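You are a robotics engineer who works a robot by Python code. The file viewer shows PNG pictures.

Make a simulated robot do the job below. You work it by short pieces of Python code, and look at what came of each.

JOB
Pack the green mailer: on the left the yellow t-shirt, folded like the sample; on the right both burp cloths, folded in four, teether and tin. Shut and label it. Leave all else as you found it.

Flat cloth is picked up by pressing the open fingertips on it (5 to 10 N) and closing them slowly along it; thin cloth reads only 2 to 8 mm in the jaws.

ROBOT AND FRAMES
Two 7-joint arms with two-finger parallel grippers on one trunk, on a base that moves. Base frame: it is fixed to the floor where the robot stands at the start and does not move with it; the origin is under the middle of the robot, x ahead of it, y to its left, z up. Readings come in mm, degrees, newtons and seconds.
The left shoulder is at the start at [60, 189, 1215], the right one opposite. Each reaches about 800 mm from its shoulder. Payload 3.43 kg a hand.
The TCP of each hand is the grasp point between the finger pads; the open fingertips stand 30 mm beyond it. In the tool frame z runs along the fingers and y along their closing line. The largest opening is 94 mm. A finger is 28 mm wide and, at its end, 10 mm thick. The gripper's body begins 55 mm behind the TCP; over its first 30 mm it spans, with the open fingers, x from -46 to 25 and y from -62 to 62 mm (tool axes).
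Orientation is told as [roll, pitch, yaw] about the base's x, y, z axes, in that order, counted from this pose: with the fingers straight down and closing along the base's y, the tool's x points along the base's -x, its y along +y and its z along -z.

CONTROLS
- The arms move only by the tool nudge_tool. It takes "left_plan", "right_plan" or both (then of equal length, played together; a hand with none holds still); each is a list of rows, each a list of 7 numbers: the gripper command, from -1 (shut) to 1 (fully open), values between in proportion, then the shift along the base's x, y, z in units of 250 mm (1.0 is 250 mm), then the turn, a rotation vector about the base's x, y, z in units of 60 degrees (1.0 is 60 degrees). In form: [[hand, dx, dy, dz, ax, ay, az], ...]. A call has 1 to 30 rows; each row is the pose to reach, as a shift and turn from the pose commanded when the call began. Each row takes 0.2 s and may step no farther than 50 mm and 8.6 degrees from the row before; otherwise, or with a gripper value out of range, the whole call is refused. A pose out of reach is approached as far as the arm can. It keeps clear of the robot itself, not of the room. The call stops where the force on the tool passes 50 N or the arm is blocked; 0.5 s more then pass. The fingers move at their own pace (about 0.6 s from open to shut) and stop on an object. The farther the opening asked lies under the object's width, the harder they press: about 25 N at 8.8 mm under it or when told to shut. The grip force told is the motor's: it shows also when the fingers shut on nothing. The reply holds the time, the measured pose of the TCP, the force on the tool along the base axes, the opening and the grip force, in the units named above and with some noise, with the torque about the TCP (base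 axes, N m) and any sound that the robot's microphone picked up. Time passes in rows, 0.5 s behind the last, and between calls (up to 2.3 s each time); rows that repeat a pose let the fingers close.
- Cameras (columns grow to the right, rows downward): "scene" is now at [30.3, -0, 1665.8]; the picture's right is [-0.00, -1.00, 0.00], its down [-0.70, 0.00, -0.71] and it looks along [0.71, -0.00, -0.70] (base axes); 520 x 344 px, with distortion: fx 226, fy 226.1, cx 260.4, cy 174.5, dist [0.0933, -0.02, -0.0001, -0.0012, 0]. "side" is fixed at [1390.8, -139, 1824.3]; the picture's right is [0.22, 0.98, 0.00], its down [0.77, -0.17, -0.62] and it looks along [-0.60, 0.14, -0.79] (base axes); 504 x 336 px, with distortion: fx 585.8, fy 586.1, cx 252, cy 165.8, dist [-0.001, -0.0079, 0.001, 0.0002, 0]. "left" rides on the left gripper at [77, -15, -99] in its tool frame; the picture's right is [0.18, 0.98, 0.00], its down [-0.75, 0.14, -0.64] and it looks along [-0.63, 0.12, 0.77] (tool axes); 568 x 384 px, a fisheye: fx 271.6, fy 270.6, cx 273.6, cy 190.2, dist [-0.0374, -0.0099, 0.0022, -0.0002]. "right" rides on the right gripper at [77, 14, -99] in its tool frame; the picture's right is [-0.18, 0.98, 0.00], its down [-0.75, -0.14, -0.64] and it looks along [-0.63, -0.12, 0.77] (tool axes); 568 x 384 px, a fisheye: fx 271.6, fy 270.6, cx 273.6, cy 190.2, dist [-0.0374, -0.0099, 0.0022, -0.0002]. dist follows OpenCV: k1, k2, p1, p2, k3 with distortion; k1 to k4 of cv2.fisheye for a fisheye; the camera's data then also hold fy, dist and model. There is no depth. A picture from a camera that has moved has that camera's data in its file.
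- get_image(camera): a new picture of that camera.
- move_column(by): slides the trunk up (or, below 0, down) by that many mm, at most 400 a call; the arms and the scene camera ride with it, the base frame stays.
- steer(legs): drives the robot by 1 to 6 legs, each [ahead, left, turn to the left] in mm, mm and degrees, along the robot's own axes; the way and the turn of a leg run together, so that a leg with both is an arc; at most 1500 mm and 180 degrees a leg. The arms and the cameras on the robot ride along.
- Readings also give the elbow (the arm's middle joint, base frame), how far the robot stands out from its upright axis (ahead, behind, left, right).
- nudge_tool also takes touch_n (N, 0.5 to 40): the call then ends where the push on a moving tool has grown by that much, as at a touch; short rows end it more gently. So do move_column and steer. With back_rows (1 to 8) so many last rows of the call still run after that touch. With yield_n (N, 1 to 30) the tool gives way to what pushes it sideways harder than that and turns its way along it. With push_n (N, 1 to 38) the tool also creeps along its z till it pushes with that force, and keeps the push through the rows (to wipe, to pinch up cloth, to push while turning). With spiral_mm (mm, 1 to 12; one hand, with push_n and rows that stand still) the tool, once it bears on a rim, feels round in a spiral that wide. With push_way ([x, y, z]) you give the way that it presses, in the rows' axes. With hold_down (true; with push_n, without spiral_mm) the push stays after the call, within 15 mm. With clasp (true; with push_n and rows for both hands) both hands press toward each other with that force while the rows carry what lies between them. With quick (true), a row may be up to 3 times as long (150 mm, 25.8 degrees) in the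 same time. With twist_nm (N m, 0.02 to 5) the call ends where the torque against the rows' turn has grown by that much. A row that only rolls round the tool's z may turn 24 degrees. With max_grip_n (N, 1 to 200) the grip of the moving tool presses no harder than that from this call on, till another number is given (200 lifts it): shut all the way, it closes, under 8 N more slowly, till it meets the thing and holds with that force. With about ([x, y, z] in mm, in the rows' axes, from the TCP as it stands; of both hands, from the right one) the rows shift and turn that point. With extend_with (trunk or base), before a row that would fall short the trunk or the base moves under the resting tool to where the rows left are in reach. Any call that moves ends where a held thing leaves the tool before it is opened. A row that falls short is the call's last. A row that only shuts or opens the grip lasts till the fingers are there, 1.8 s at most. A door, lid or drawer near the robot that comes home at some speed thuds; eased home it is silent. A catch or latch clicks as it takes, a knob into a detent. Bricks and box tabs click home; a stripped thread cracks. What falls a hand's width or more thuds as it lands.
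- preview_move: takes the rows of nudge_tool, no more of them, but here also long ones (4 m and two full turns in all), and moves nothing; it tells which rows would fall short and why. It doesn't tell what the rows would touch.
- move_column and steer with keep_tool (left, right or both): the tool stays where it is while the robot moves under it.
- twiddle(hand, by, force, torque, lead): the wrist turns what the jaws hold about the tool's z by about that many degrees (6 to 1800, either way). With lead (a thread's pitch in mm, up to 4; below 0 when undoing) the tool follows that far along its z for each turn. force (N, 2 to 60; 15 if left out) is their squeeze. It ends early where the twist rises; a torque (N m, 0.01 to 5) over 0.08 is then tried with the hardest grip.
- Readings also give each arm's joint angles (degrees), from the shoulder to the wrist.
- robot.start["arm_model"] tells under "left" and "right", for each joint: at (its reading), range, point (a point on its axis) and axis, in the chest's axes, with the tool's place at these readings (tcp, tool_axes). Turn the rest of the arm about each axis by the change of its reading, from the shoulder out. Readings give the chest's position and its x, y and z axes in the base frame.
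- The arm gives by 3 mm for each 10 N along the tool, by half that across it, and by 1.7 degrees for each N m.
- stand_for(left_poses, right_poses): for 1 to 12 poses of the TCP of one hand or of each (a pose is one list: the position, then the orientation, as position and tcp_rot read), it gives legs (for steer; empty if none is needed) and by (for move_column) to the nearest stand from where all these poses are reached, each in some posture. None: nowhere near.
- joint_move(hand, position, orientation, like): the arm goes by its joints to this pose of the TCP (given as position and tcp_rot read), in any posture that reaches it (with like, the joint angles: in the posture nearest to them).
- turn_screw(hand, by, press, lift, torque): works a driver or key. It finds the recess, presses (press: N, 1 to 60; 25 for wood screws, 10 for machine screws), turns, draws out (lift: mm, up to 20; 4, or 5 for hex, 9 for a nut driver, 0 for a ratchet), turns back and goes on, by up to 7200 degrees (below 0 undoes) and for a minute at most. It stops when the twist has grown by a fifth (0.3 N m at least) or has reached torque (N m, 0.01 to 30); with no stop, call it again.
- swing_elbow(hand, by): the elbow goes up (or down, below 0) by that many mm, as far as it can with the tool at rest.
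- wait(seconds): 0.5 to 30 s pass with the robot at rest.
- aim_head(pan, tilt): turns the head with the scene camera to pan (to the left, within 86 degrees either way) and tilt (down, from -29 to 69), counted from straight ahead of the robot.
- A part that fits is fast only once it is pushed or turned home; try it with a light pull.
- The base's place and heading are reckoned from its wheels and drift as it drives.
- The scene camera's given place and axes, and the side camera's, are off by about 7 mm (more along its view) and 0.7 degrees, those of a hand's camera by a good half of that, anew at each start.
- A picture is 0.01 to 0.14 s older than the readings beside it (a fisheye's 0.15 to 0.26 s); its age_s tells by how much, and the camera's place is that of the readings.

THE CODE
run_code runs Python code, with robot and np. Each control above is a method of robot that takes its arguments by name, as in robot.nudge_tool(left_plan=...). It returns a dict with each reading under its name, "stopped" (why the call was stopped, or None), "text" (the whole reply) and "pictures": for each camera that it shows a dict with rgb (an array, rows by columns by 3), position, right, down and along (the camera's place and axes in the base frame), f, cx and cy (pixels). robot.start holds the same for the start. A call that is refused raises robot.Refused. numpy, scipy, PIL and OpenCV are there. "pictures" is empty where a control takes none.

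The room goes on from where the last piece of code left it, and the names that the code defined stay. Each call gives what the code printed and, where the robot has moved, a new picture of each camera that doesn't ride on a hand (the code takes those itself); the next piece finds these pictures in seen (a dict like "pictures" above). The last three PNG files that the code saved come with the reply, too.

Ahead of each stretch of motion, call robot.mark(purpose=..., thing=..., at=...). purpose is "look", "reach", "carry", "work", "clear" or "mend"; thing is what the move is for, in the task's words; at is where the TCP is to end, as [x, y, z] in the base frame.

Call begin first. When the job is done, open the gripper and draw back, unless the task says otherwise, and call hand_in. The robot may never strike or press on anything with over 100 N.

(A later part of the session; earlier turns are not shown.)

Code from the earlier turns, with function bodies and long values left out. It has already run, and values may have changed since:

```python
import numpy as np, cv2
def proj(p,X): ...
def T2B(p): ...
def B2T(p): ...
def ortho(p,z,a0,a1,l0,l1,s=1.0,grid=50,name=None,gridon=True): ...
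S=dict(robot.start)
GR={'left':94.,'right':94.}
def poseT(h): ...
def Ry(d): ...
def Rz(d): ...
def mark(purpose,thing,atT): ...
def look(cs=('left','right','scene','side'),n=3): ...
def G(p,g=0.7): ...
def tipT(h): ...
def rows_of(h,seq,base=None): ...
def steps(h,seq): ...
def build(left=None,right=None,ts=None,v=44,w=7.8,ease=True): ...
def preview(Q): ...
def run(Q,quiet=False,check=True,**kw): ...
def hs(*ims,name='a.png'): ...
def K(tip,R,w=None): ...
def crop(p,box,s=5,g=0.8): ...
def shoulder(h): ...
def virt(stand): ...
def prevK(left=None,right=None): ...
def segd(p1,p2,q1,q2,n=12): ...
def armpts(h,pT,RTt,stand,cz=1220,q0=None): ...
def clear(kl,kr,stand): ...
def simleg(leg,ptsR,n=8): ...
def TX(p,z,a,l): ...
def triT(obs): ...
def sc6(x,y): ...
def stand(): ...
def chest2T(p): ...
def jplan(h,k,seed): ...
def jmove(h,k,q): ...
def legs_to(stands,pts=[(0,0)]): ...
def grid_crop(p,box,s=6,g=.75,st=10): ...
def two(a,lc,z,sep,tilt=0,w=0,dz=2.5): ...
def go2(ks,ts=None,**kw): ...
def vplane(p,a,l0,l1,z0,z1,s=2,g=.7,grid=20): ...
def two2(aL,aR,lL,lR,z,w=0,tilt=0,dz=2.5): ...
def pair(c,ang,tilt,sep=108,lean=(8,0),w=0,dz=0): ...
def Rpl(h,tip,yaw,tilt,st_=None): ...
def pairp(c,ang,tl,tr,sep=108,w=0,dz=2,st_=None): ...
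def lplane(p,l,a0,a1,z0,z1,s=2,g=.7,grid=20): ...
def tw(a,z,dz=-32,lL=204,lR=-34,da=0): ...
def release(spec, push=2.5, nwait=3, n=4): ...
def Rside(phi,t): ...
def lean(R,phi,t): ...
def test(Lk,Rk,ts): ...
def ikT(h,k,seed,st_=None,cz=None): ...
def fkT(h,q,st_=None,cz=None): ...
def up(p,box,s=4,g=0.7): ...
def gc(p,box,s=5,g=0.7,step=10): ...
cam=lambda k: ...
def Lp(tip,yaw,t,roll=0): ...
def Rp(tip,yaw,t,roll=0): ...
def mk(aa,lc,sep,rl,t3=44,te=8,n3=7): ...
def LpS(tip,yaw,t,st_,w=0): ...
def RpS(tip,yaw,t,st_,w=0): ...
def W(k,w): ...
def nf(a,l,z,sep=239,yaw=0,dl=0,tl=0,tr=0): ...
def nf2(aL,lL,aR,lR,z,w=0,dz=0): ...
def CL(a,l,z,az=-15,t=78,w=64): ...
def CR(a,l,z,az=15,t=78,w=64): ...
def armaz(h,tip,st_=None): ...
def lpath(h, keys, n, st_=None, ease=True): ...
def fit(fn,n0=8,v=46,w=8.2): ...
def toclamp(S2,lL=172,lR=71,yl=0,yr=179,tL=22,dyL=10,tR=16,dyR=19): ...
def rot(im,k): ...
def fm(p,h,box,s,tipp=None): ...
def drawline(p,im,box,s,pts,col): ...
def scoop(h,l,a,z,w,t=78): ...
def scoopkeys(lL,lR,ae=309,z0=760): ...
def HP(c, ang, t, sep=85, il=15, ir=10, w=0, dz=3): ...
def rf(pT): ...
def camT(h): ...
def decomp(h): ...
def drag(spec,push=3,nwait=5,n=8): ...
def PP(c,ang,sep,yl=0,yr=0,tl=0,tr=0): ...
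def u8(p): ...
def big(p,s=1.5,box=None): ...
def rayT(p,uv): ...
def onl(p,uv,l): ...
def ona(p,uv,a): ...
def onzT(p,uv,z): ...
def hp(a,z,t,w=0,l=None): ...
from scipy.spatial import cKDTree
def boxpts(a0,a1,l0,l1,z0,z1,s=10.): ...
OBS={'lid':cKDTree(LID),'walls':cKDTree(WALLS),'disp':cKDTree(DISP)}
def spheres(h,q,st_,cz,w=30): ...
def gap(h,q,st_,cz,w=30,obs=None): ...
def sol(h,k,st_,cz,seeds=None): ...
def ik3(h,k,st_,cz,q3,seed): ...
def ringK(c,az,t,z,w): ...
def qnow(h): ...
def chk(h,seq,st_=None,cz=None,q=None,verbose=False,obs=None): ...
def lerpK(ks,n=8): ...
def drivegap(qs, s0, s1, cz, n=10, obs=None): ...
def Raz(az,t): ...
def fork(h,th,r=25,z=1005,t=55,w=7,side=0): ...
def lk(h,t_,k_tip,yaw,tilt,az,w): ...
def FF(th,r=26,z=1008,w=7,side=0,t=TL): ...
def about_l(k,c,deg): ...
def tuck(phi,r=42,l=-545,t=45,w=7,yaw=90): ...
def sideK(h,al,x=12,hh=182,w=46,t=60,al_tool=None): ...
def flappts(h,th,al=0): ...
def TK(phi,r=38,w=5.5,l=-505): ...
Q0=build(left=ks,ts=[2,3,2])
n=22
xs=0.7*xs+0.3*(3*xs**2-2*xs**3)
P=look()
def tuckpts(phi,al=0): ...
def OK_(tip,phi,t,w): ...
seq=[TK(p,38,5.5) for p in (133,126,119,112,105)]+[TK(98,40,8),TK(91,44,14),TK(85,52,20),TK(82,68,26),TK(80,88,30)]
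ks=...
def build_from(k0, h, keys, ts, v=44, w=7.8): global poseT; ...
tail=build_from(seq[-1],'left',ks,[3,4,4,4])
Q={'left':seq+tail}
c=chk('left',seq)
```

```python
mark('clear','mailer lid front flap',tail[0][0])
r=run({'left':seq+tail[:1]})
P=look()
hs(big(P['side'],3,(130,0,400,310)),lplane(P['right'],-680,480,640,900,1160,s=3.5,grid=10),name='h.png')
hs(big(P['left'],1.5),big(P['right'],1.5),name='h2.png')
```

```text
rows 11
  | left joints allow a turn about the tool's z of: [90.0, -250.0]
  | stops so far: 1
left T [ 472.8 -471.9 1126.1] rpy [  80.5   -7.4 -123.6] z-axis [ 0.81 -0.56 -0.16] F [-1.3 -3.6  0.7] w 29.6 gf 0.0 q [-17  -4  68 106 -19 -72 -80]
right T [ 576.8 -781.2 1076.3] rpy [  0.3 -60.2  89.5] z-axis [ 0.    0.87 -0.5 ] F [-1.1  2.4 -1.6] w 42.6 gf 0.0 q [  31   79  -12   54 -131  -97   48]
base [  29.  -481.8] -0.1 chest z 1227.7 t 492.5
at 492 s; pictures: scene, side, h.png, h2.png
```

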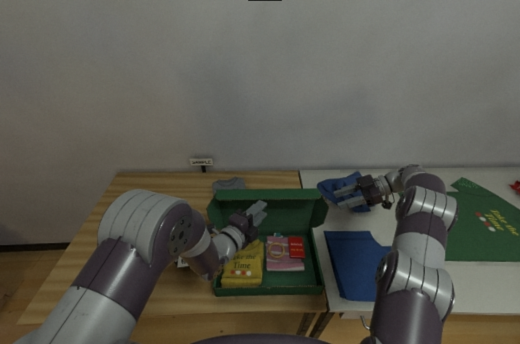

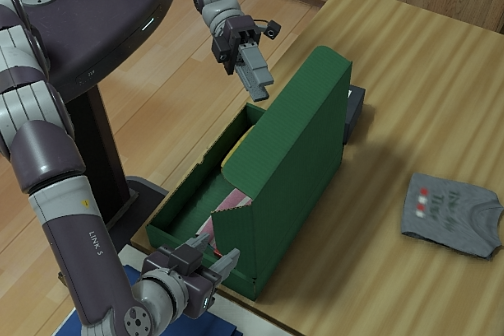

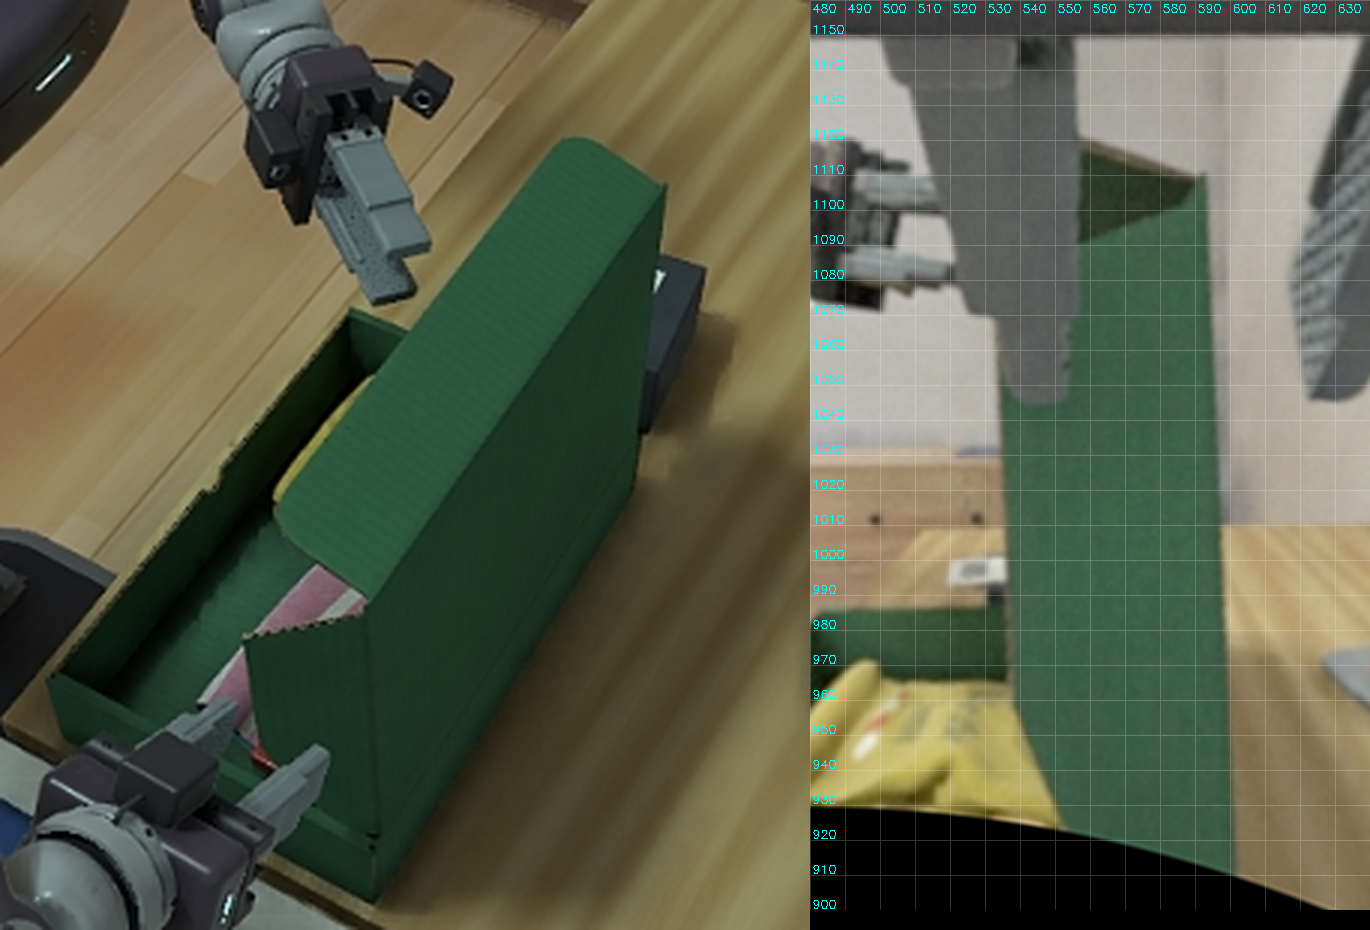

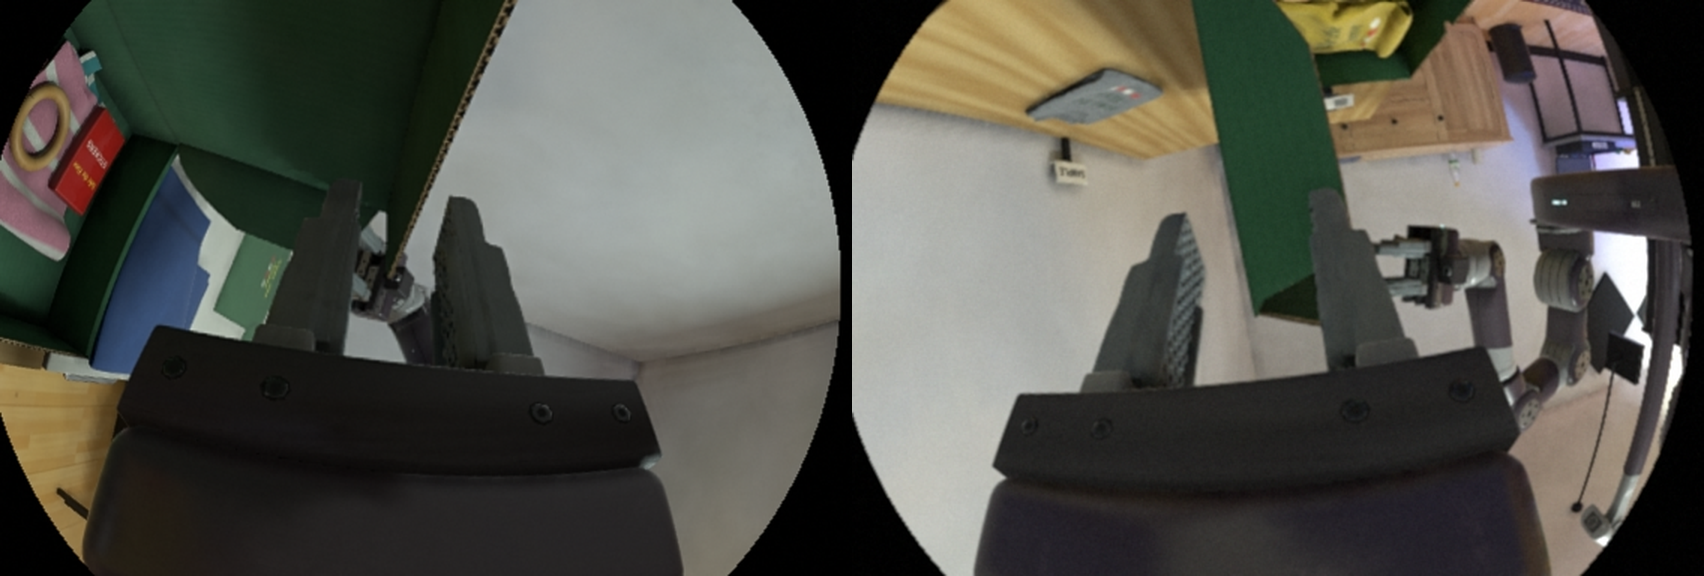

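```python
mark('reach','mailer lid side flaps',tail[-1][0])
r=run({'left':tail[1:]})
P=look(); print(camT('left'),tipT('left'),camT('right'),tipT('right'))
hs(lplane(P['left'],-326,480,640,880,1160,s=3.5,grid=10),lplane(P['right'],-686,480,640,880,1160,s=3.5,grid=10),name='h.png')
hs(big(P['left'],1.5),big(P['right'],1.5),name='h2.png')
hs(ortho(G(P['scene'],.55),871,330,640,-760,-260,s=3,grid=20),name='h3.png')
```

```text
rows 14
  | left joints allow a turn about the tool's z of: [220.0, -120.0]
  | stops so far: 1
left T [ 568.9 -222.7 1070.4] rpy [  0.4 -65.2 -90.6] z-axis [-0.   -0.91 -0.42] F [-0.6 -1.3  1.1] w 42.6 gf 0.1 q [  28   65   11   52 -126  -94   44]
right T [ 576.6 -780.9 1076.5] rpy [  0.3 -60.2  89.5] z-axis [ 0.    0.87 -0.5 ] F [-1.1  2.2 -1.9] w 42.6 gf 0.1 q [  31   79  -12   54 -131  -97   48]
base [  29.  -481.8] -0.1 chest z 1226.8 t 496.4
[ 554.4642934  -100.44363472 1041.9819538 ] [ 568.80016784 -249.90514186 1057.81674418] [ 562.07776247 -905.0295615  1058.91823773] [ 576.71296747 -754.88074467 1061.59098554]
at 496 s; pictures: scene, side, h.png, h2.png, h3.png
```

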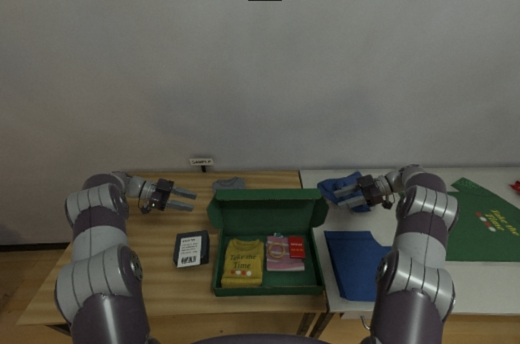

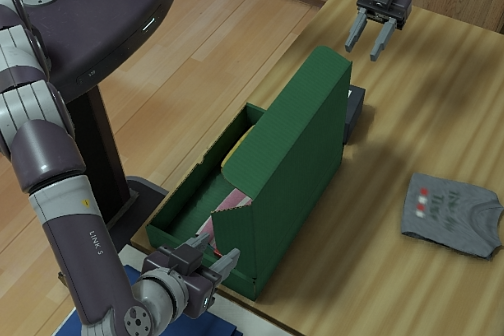

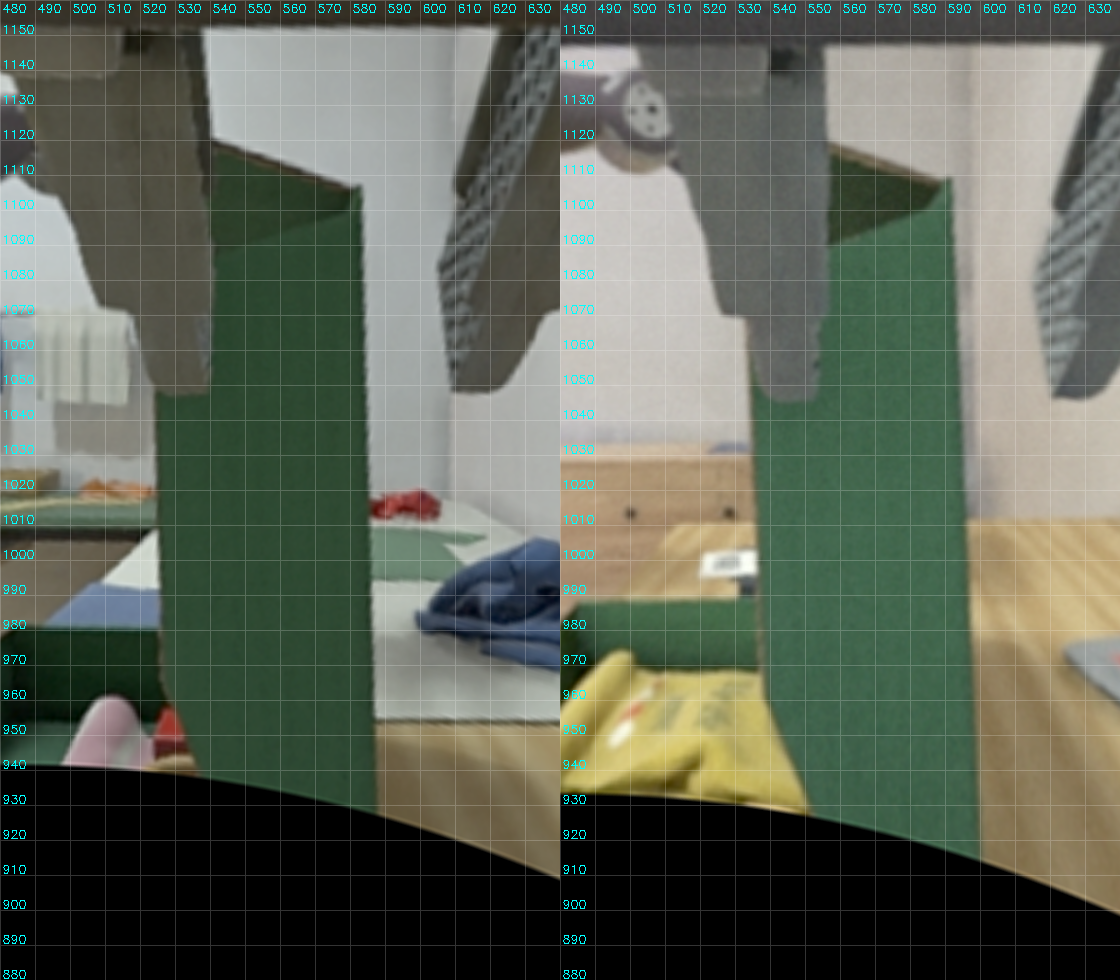

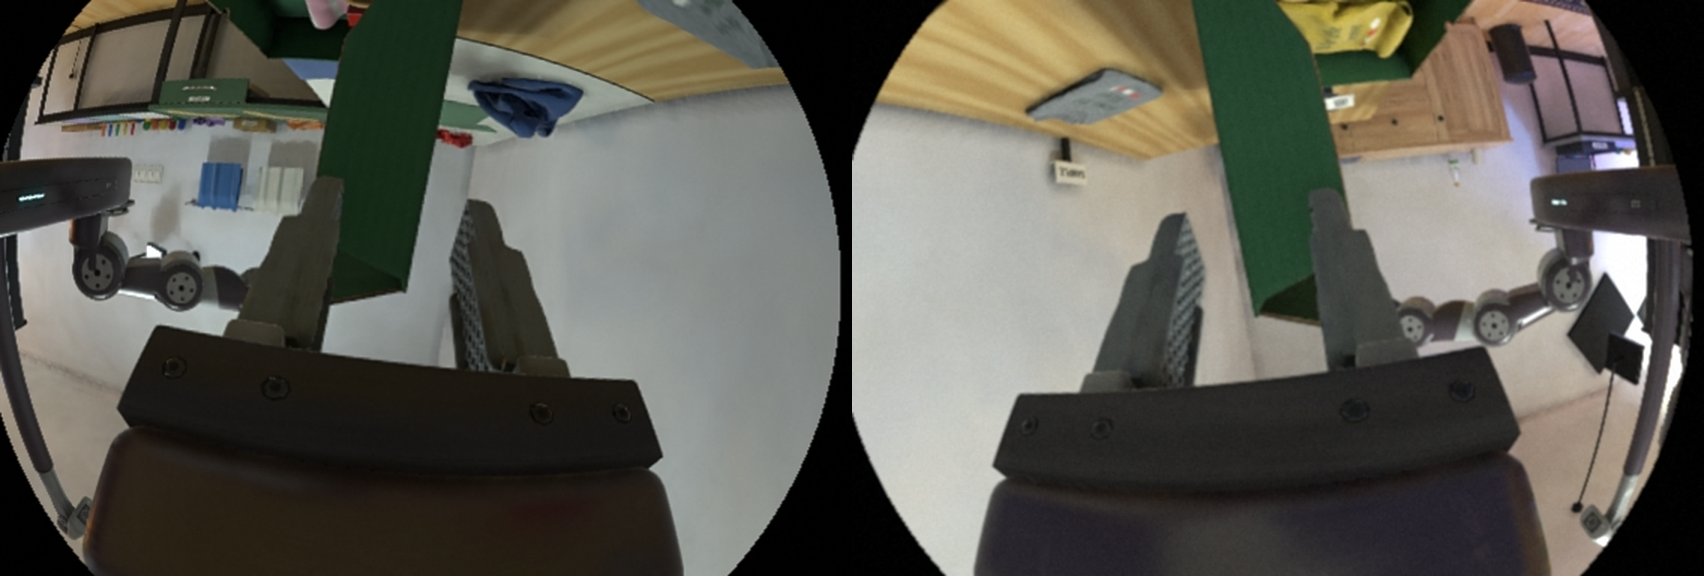

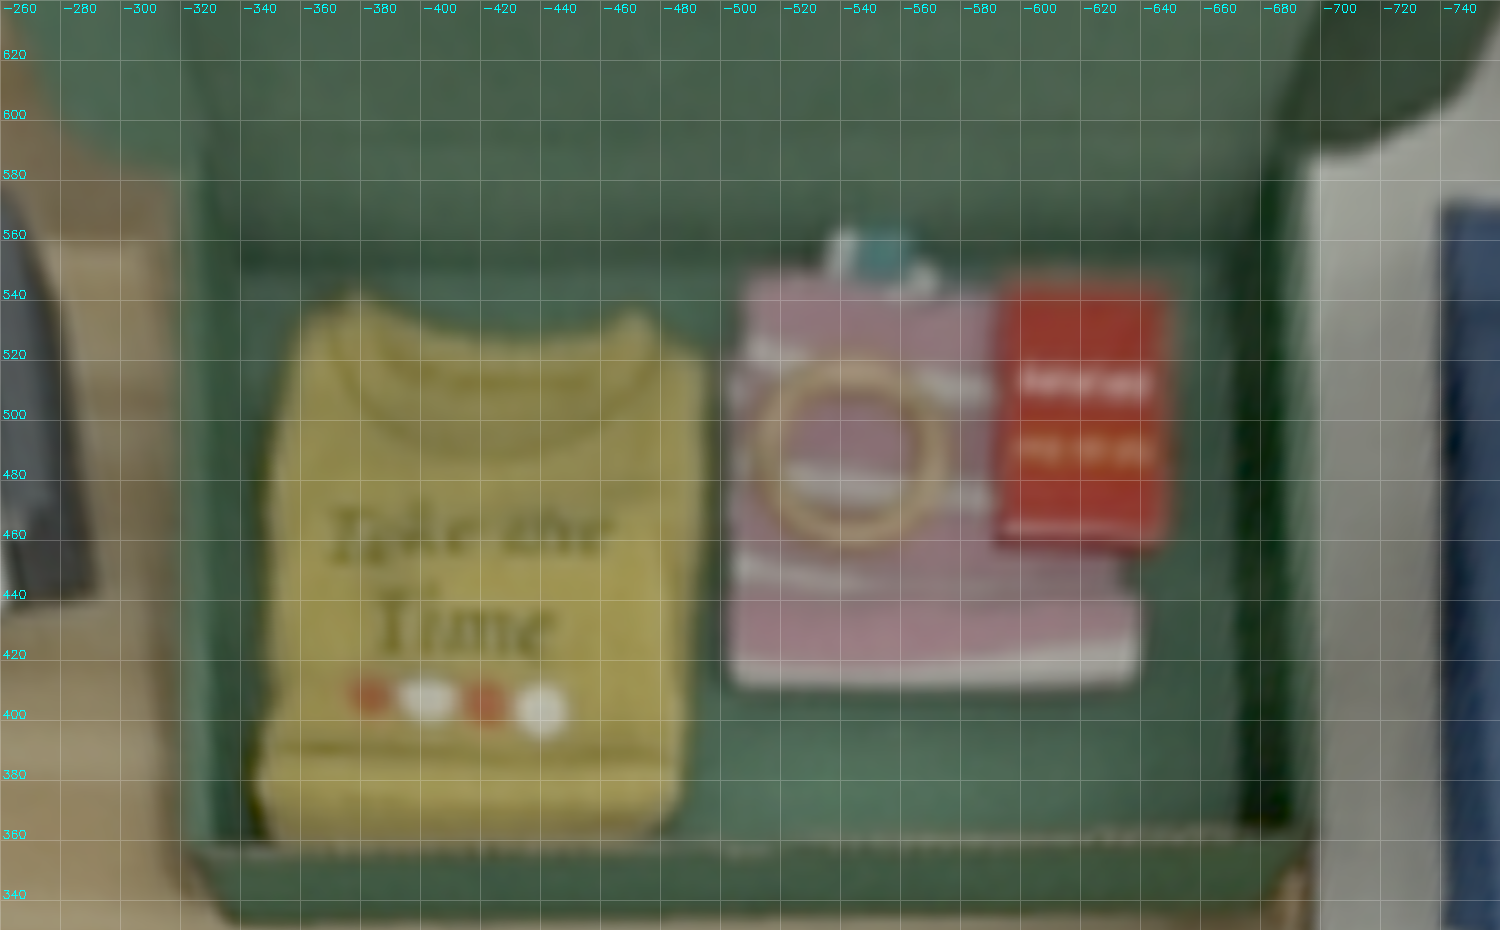

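```python
BROT=1.5
HO={'left':np.array([588.,-326.,870.]),'right':np.array([600.,-684.,873.])}
TS={'left':65,'right':60}
def SK(h,al,x=14,hh=184,front=38,rear=5.5,t=None):
    # front/rear: distances of the fingers' inner faces from the lid's mid-plane
    s=1 if h=='left' else -1; t=TS[h] if t is None else t; lead=14*np.cos(np.radians(t)); w=front+rear
    M=Rz(BROT)@Ry(-al); tip=HO[h]+M@np.array([(rear-front)/2,-s*(x-lead),hh])
    return K(tip,M@Raz(-90*s,t),w)
def SS(al,**kw): return (SK('left',al,**kw),SK('right',al,**kw))
ks=[SS(2,x=-42,front=37,rear=17),SS(2,x=-12,front=37,rear=17),SS(2,x=14,front=37,rear=17)]
print([(k[0][0].round(),k[1][0].round()) for k in ks])
mark('work','mailer lid side flaps',ks[-1][0][0])
r=go2(ks,ts=[2,4,4])
P=look()
hs(big(P['left'],1.5),big(P['right'],1.5),name='h2.png')
hs(big(P['scene'],6,(170,160,370,320)),big(P['side'],3,(130,0,400,310)),name='s.png')
```

```text
[(array([ 569., -251., 1066.]), array([ 585., -759., 1072.])), (array([ 570., -281., 1066.]), array([ 584., -729., 1072.])), (array([ 571., -307., 1066.]), array([ 584., -703., 1072.]))]
rows 10
  | left joints allow a turn about the tool's z of: [220.0, -130.0]
  | right joints allow a turn about the tool's z of: [130.0, -210.0]
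  | stops so far: 1
left T [ 571.1 -306.5 1066.4] rpy [  3.5 -64.6 -91.6] z-axis [ 0.04 -0.9  -0.43] F [-0.3  1.   1.4] w 54.0 gf 0.8 q [  20   55   19   64 -120  -82   39]
right T [ 583.4 -703.4 1071.3] rpy [ -4.  -59.8  95.2] z-axis [-0.01  0.86 -0.5 ] F [-1.9  0.3 -1.8] w 53.7 gf 0.3 q [  23   71   -8   67 -128  -87   42]
base [  29.  -481.8] -0.1 chest z 1226.8 t 498.7
at 499 s; pictures: scene, side, h2.png
```

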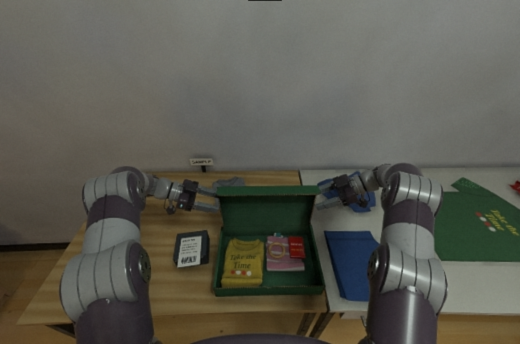

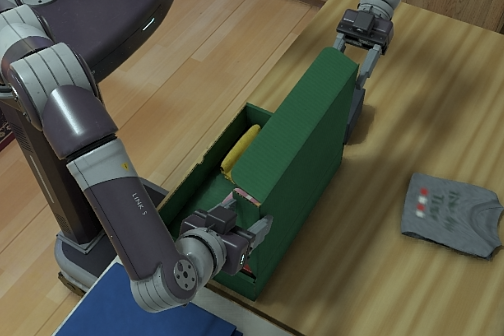

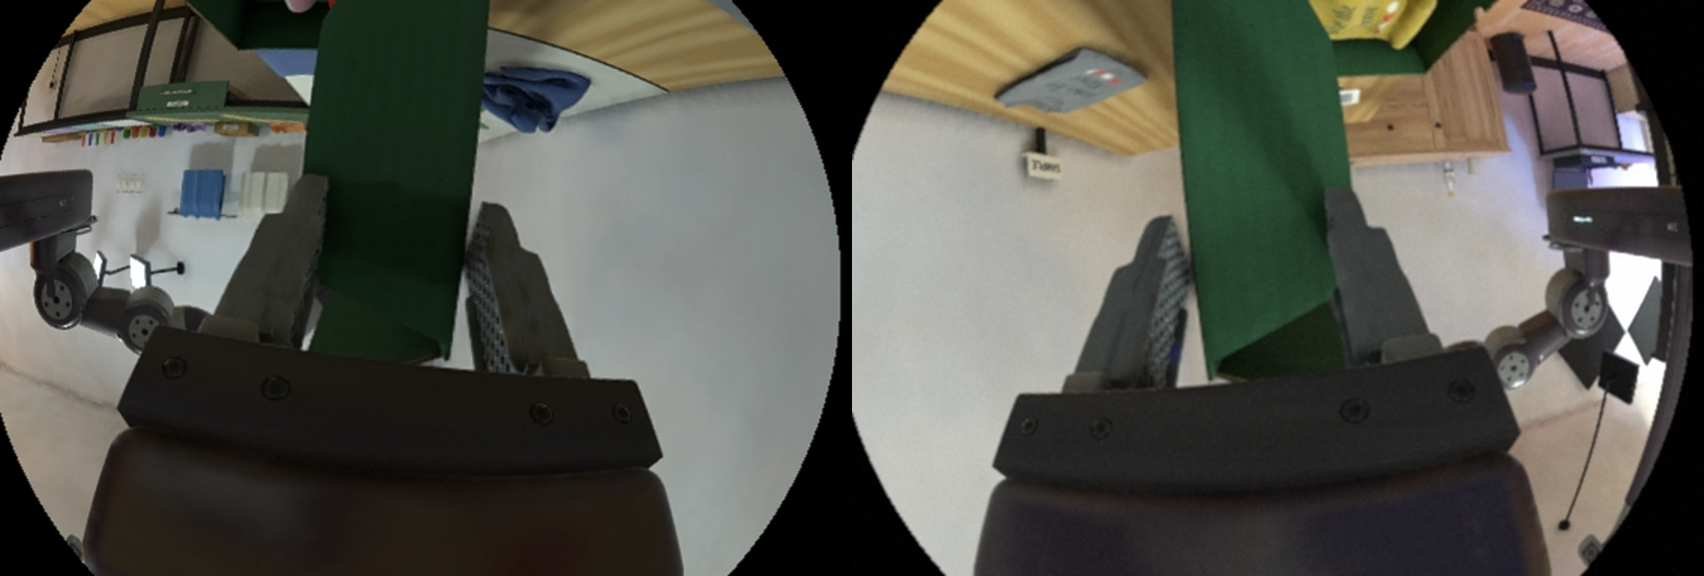

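```python
P=look(n=6)
hs(big(G(P['scene'],.6),9,(190,165,345,305)),name='s.png')
hs(big(G(P['side'],.6),9,(205,165,295,265)),big(G(P['side'],.6),9,(320,20,400,120)),name='h.png')
```

```text
at 499 s; pictures: s.png, h.png
```

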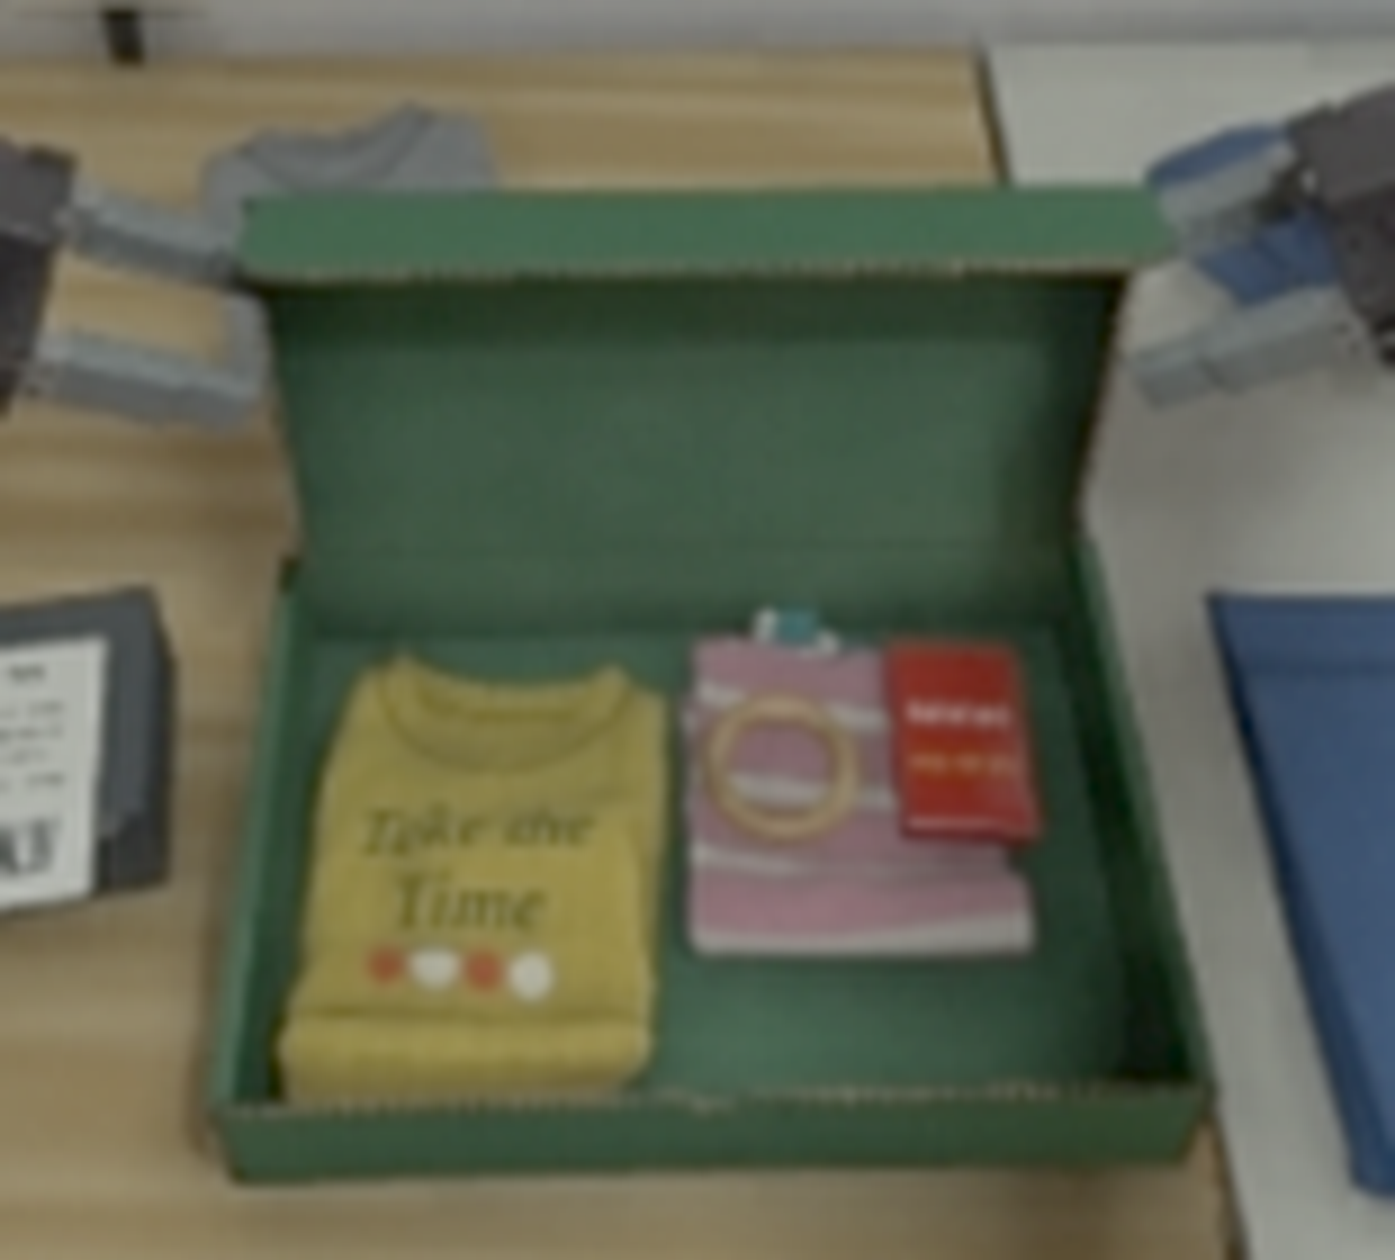

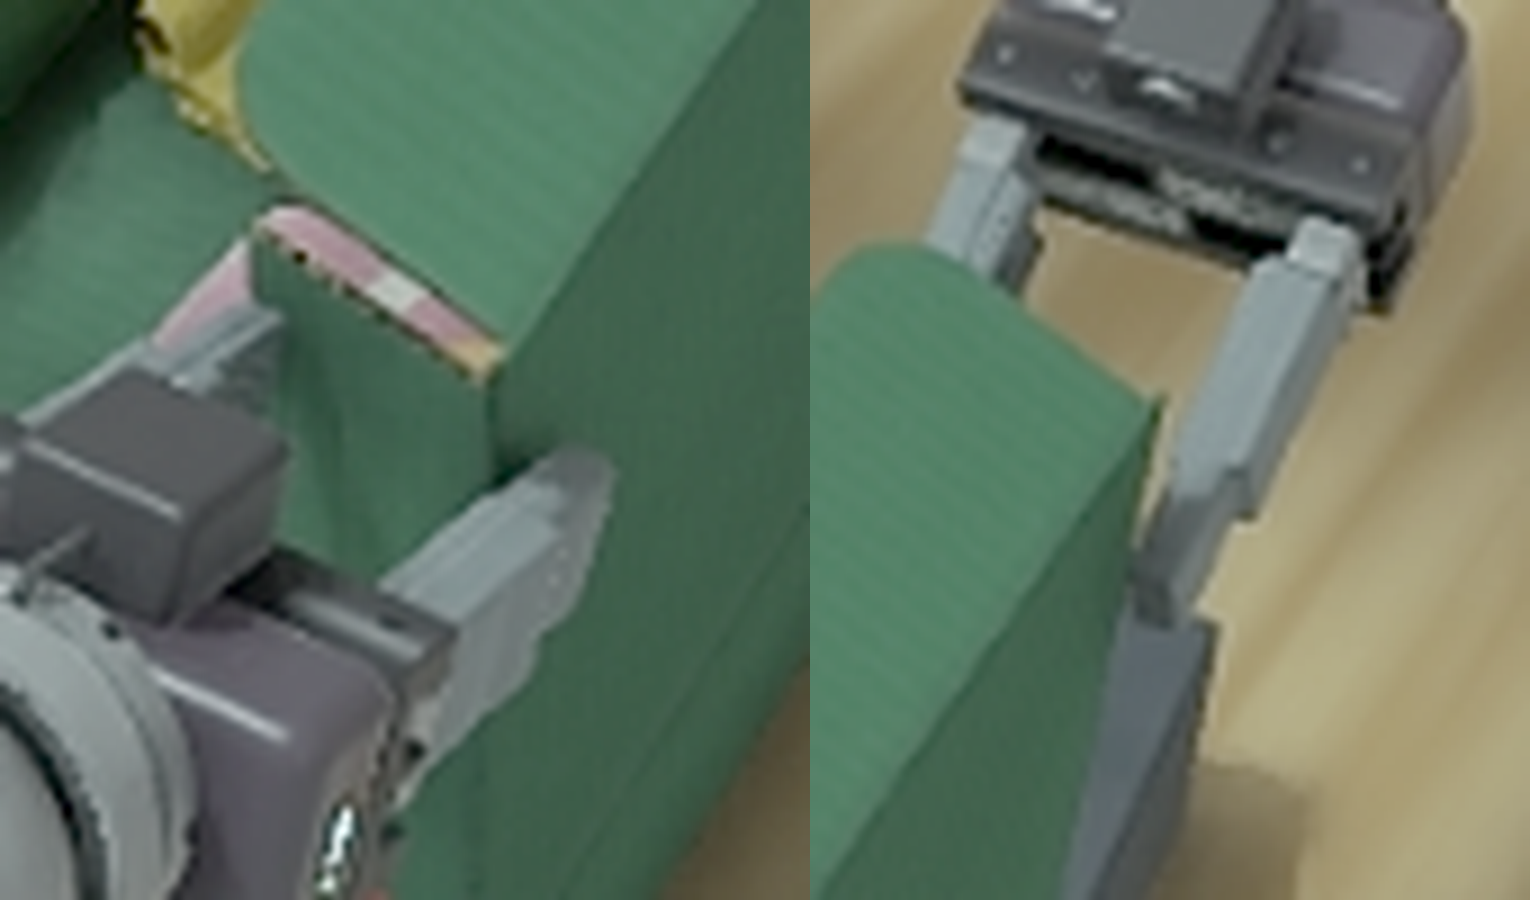

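```python
def draw(p,box,s,lines,g=.6):
    im=np.ascontiguousarray(big(G(p,g),s,box))
    for pts,col in lines:
        uv=(proj(p,T2B(np.array(pts,float)))-[box[0],box[1]]+.5)*s
        cv2.polylines(im,[uv.round().astype(np.int32)],False,col,1)
    return im
def flapline(h,th,al):
    s=1 if h=='left' else -1; M=Rz(BROT)@Ry(-al); az=np.radians(s*(90+th)); 
    return [HO[h]+M@np.array([d*np.cos(az),d*np.sin(az),hh]) for hh,d in zip([0,0,15,33,63,95,105,208,230,0],[0,8,22,35,48,60,65,65,0,0])]
L=[(flapline(h,th,-2),c) for h in HO for th,c in ((90,(255,255,0)),(105,(255,0,0)))]
hs(draw(P['scene'],(190,165,345,305),9,L),name='s.png')
hs(draw(P['side'],(205,165,295,265),9,L),name='h.png')
```

```text
at 499 s; pictures: s.png, h.png
```

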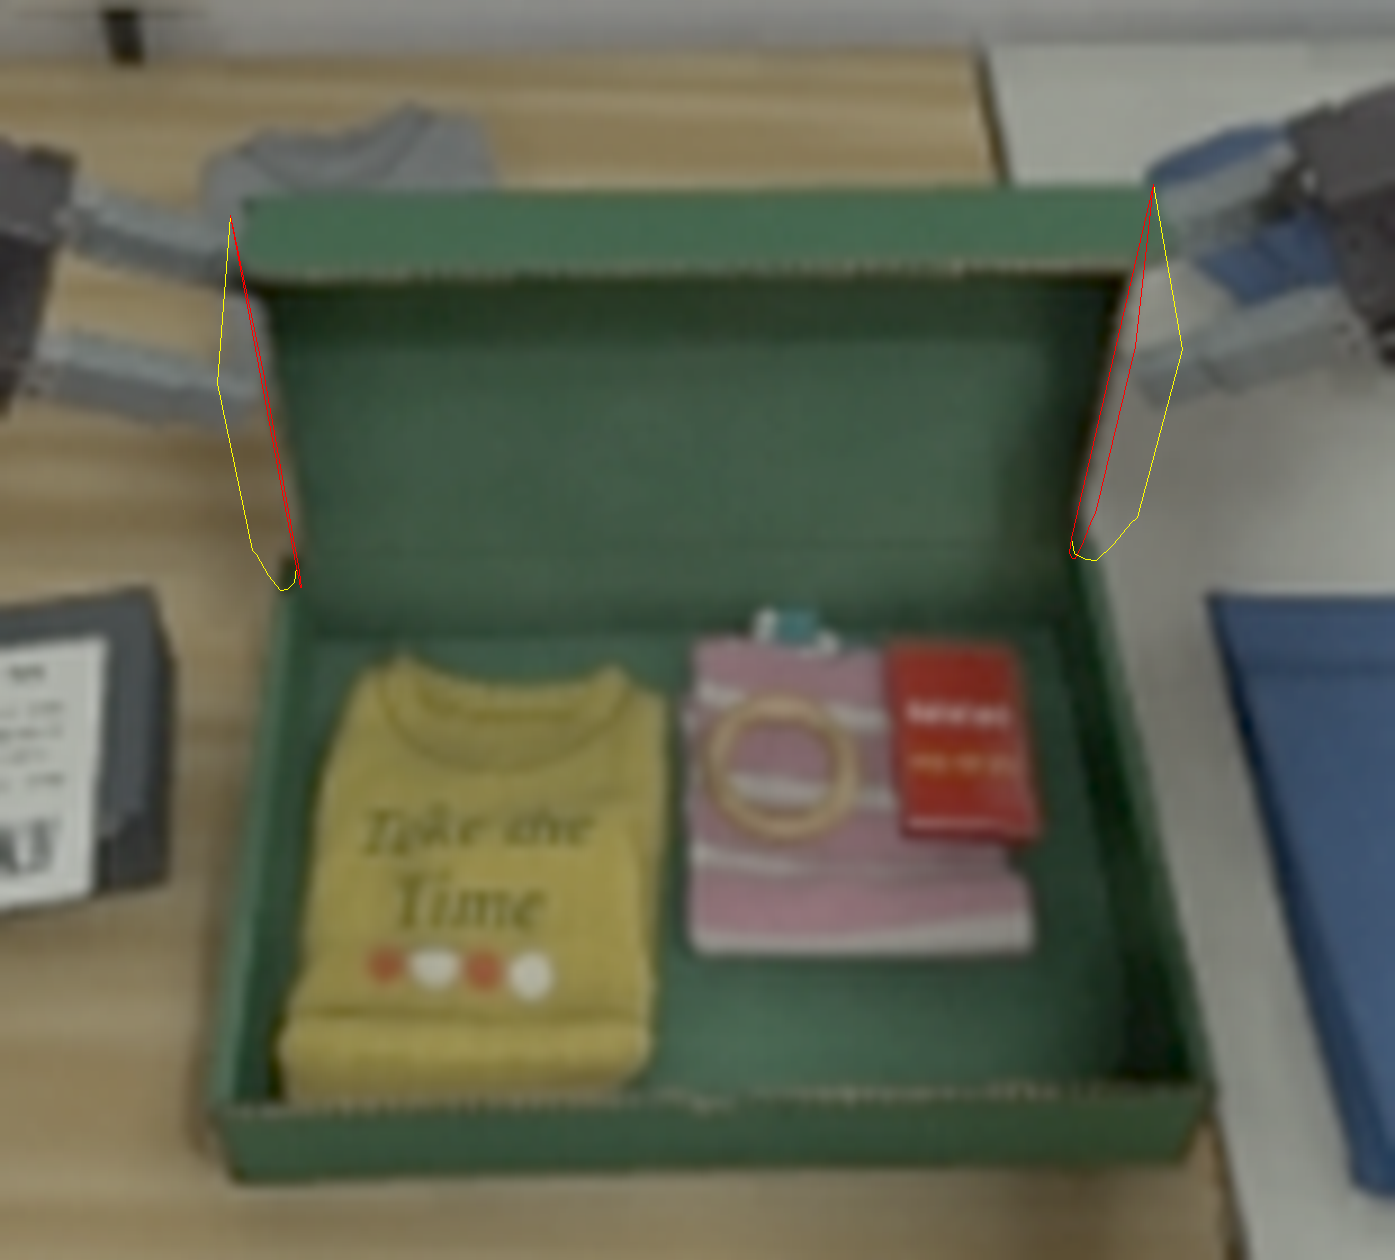

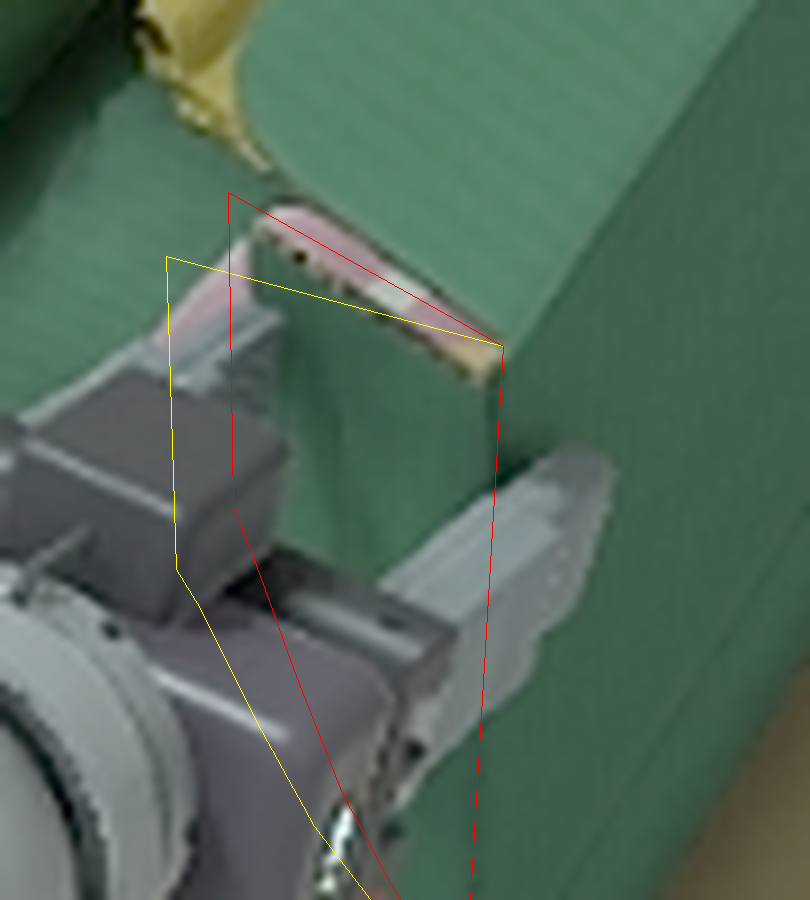

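```python
def arc(a0,a1,n,**kw):
    xs=np.arange(1,n+1)/n; xs=0.6*xs+0.4*(3*xs**2-2*xs**3); ks=[SS(a0+(a1-a0)*x,**kw) for x in xs]
    return {'left':[k[0] for k in ks],'right':[k[1] for k in ks]}
kw=dict(x=14,front=37,rear=15)
Qa=arc(2,44,10,**kw); Qb=arc(44,68,7,**kw)
OB2={'walls':OBS['walls'],'disp':OBS['disp']}
print(chk('left',Qa['left']+Qb['left'],obs=OB2),chk('right',Qa['right']+Qb['right'],obs=OB2),sep='\n')
mark('work','mailer lid',Qb['left'][-1][0])
r=run(Qa)
P=look()
hs(big(P['left'],1.5),big(P['right'],1.5),name='h2.png')
hs(big(G(P['scene'],.6),6,(180,170,355,310)),big(P['side'],3,(120,20,390,310)),name='s.png')
```

```text
(array([  36,   53,   56,   75, -100,  -80,  -74]), 0, 9, {'walls': (18, 'finger'), 'disp': (15, 'cam')})
(array([  43,   70,   19,   95, -105,  -78,  -76]), 0, 10, {'walls': (21, 'finger'), 'disp': (403, 'tip')})
rows 10
  | left joints allow a turn about the tool's z of: [150.0, -220.0]
  | right joints allow a turn about the tool's z of: [210.0, -140.0]
  | stops so far: 1
left T [ 441.5 -310.9 1004.9] rpy [  66.9  -40.6 -144.8] z-axis [ 0.32 -0.9  -0.3 ] F [-0.1 -0.6  2.7] w 51.4 gf 1.5 q [  30   38   47   87 -102  -74  -39]
right T [ 454.3 -707.  1009.1] rpy [-62.7 -38.4 141.7] z-axis [ 0.33  0.87 -0.36] F [-1.4  1.3 -1.8] w 51.2 gf 1.0 q [  36   55   13  102 -109  -72  -39]
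base [  29.  -481.8] -0.1 chest z 1226.7 t 501.1
at 501 s; pictures: scene, side, h2.png, s.png
```

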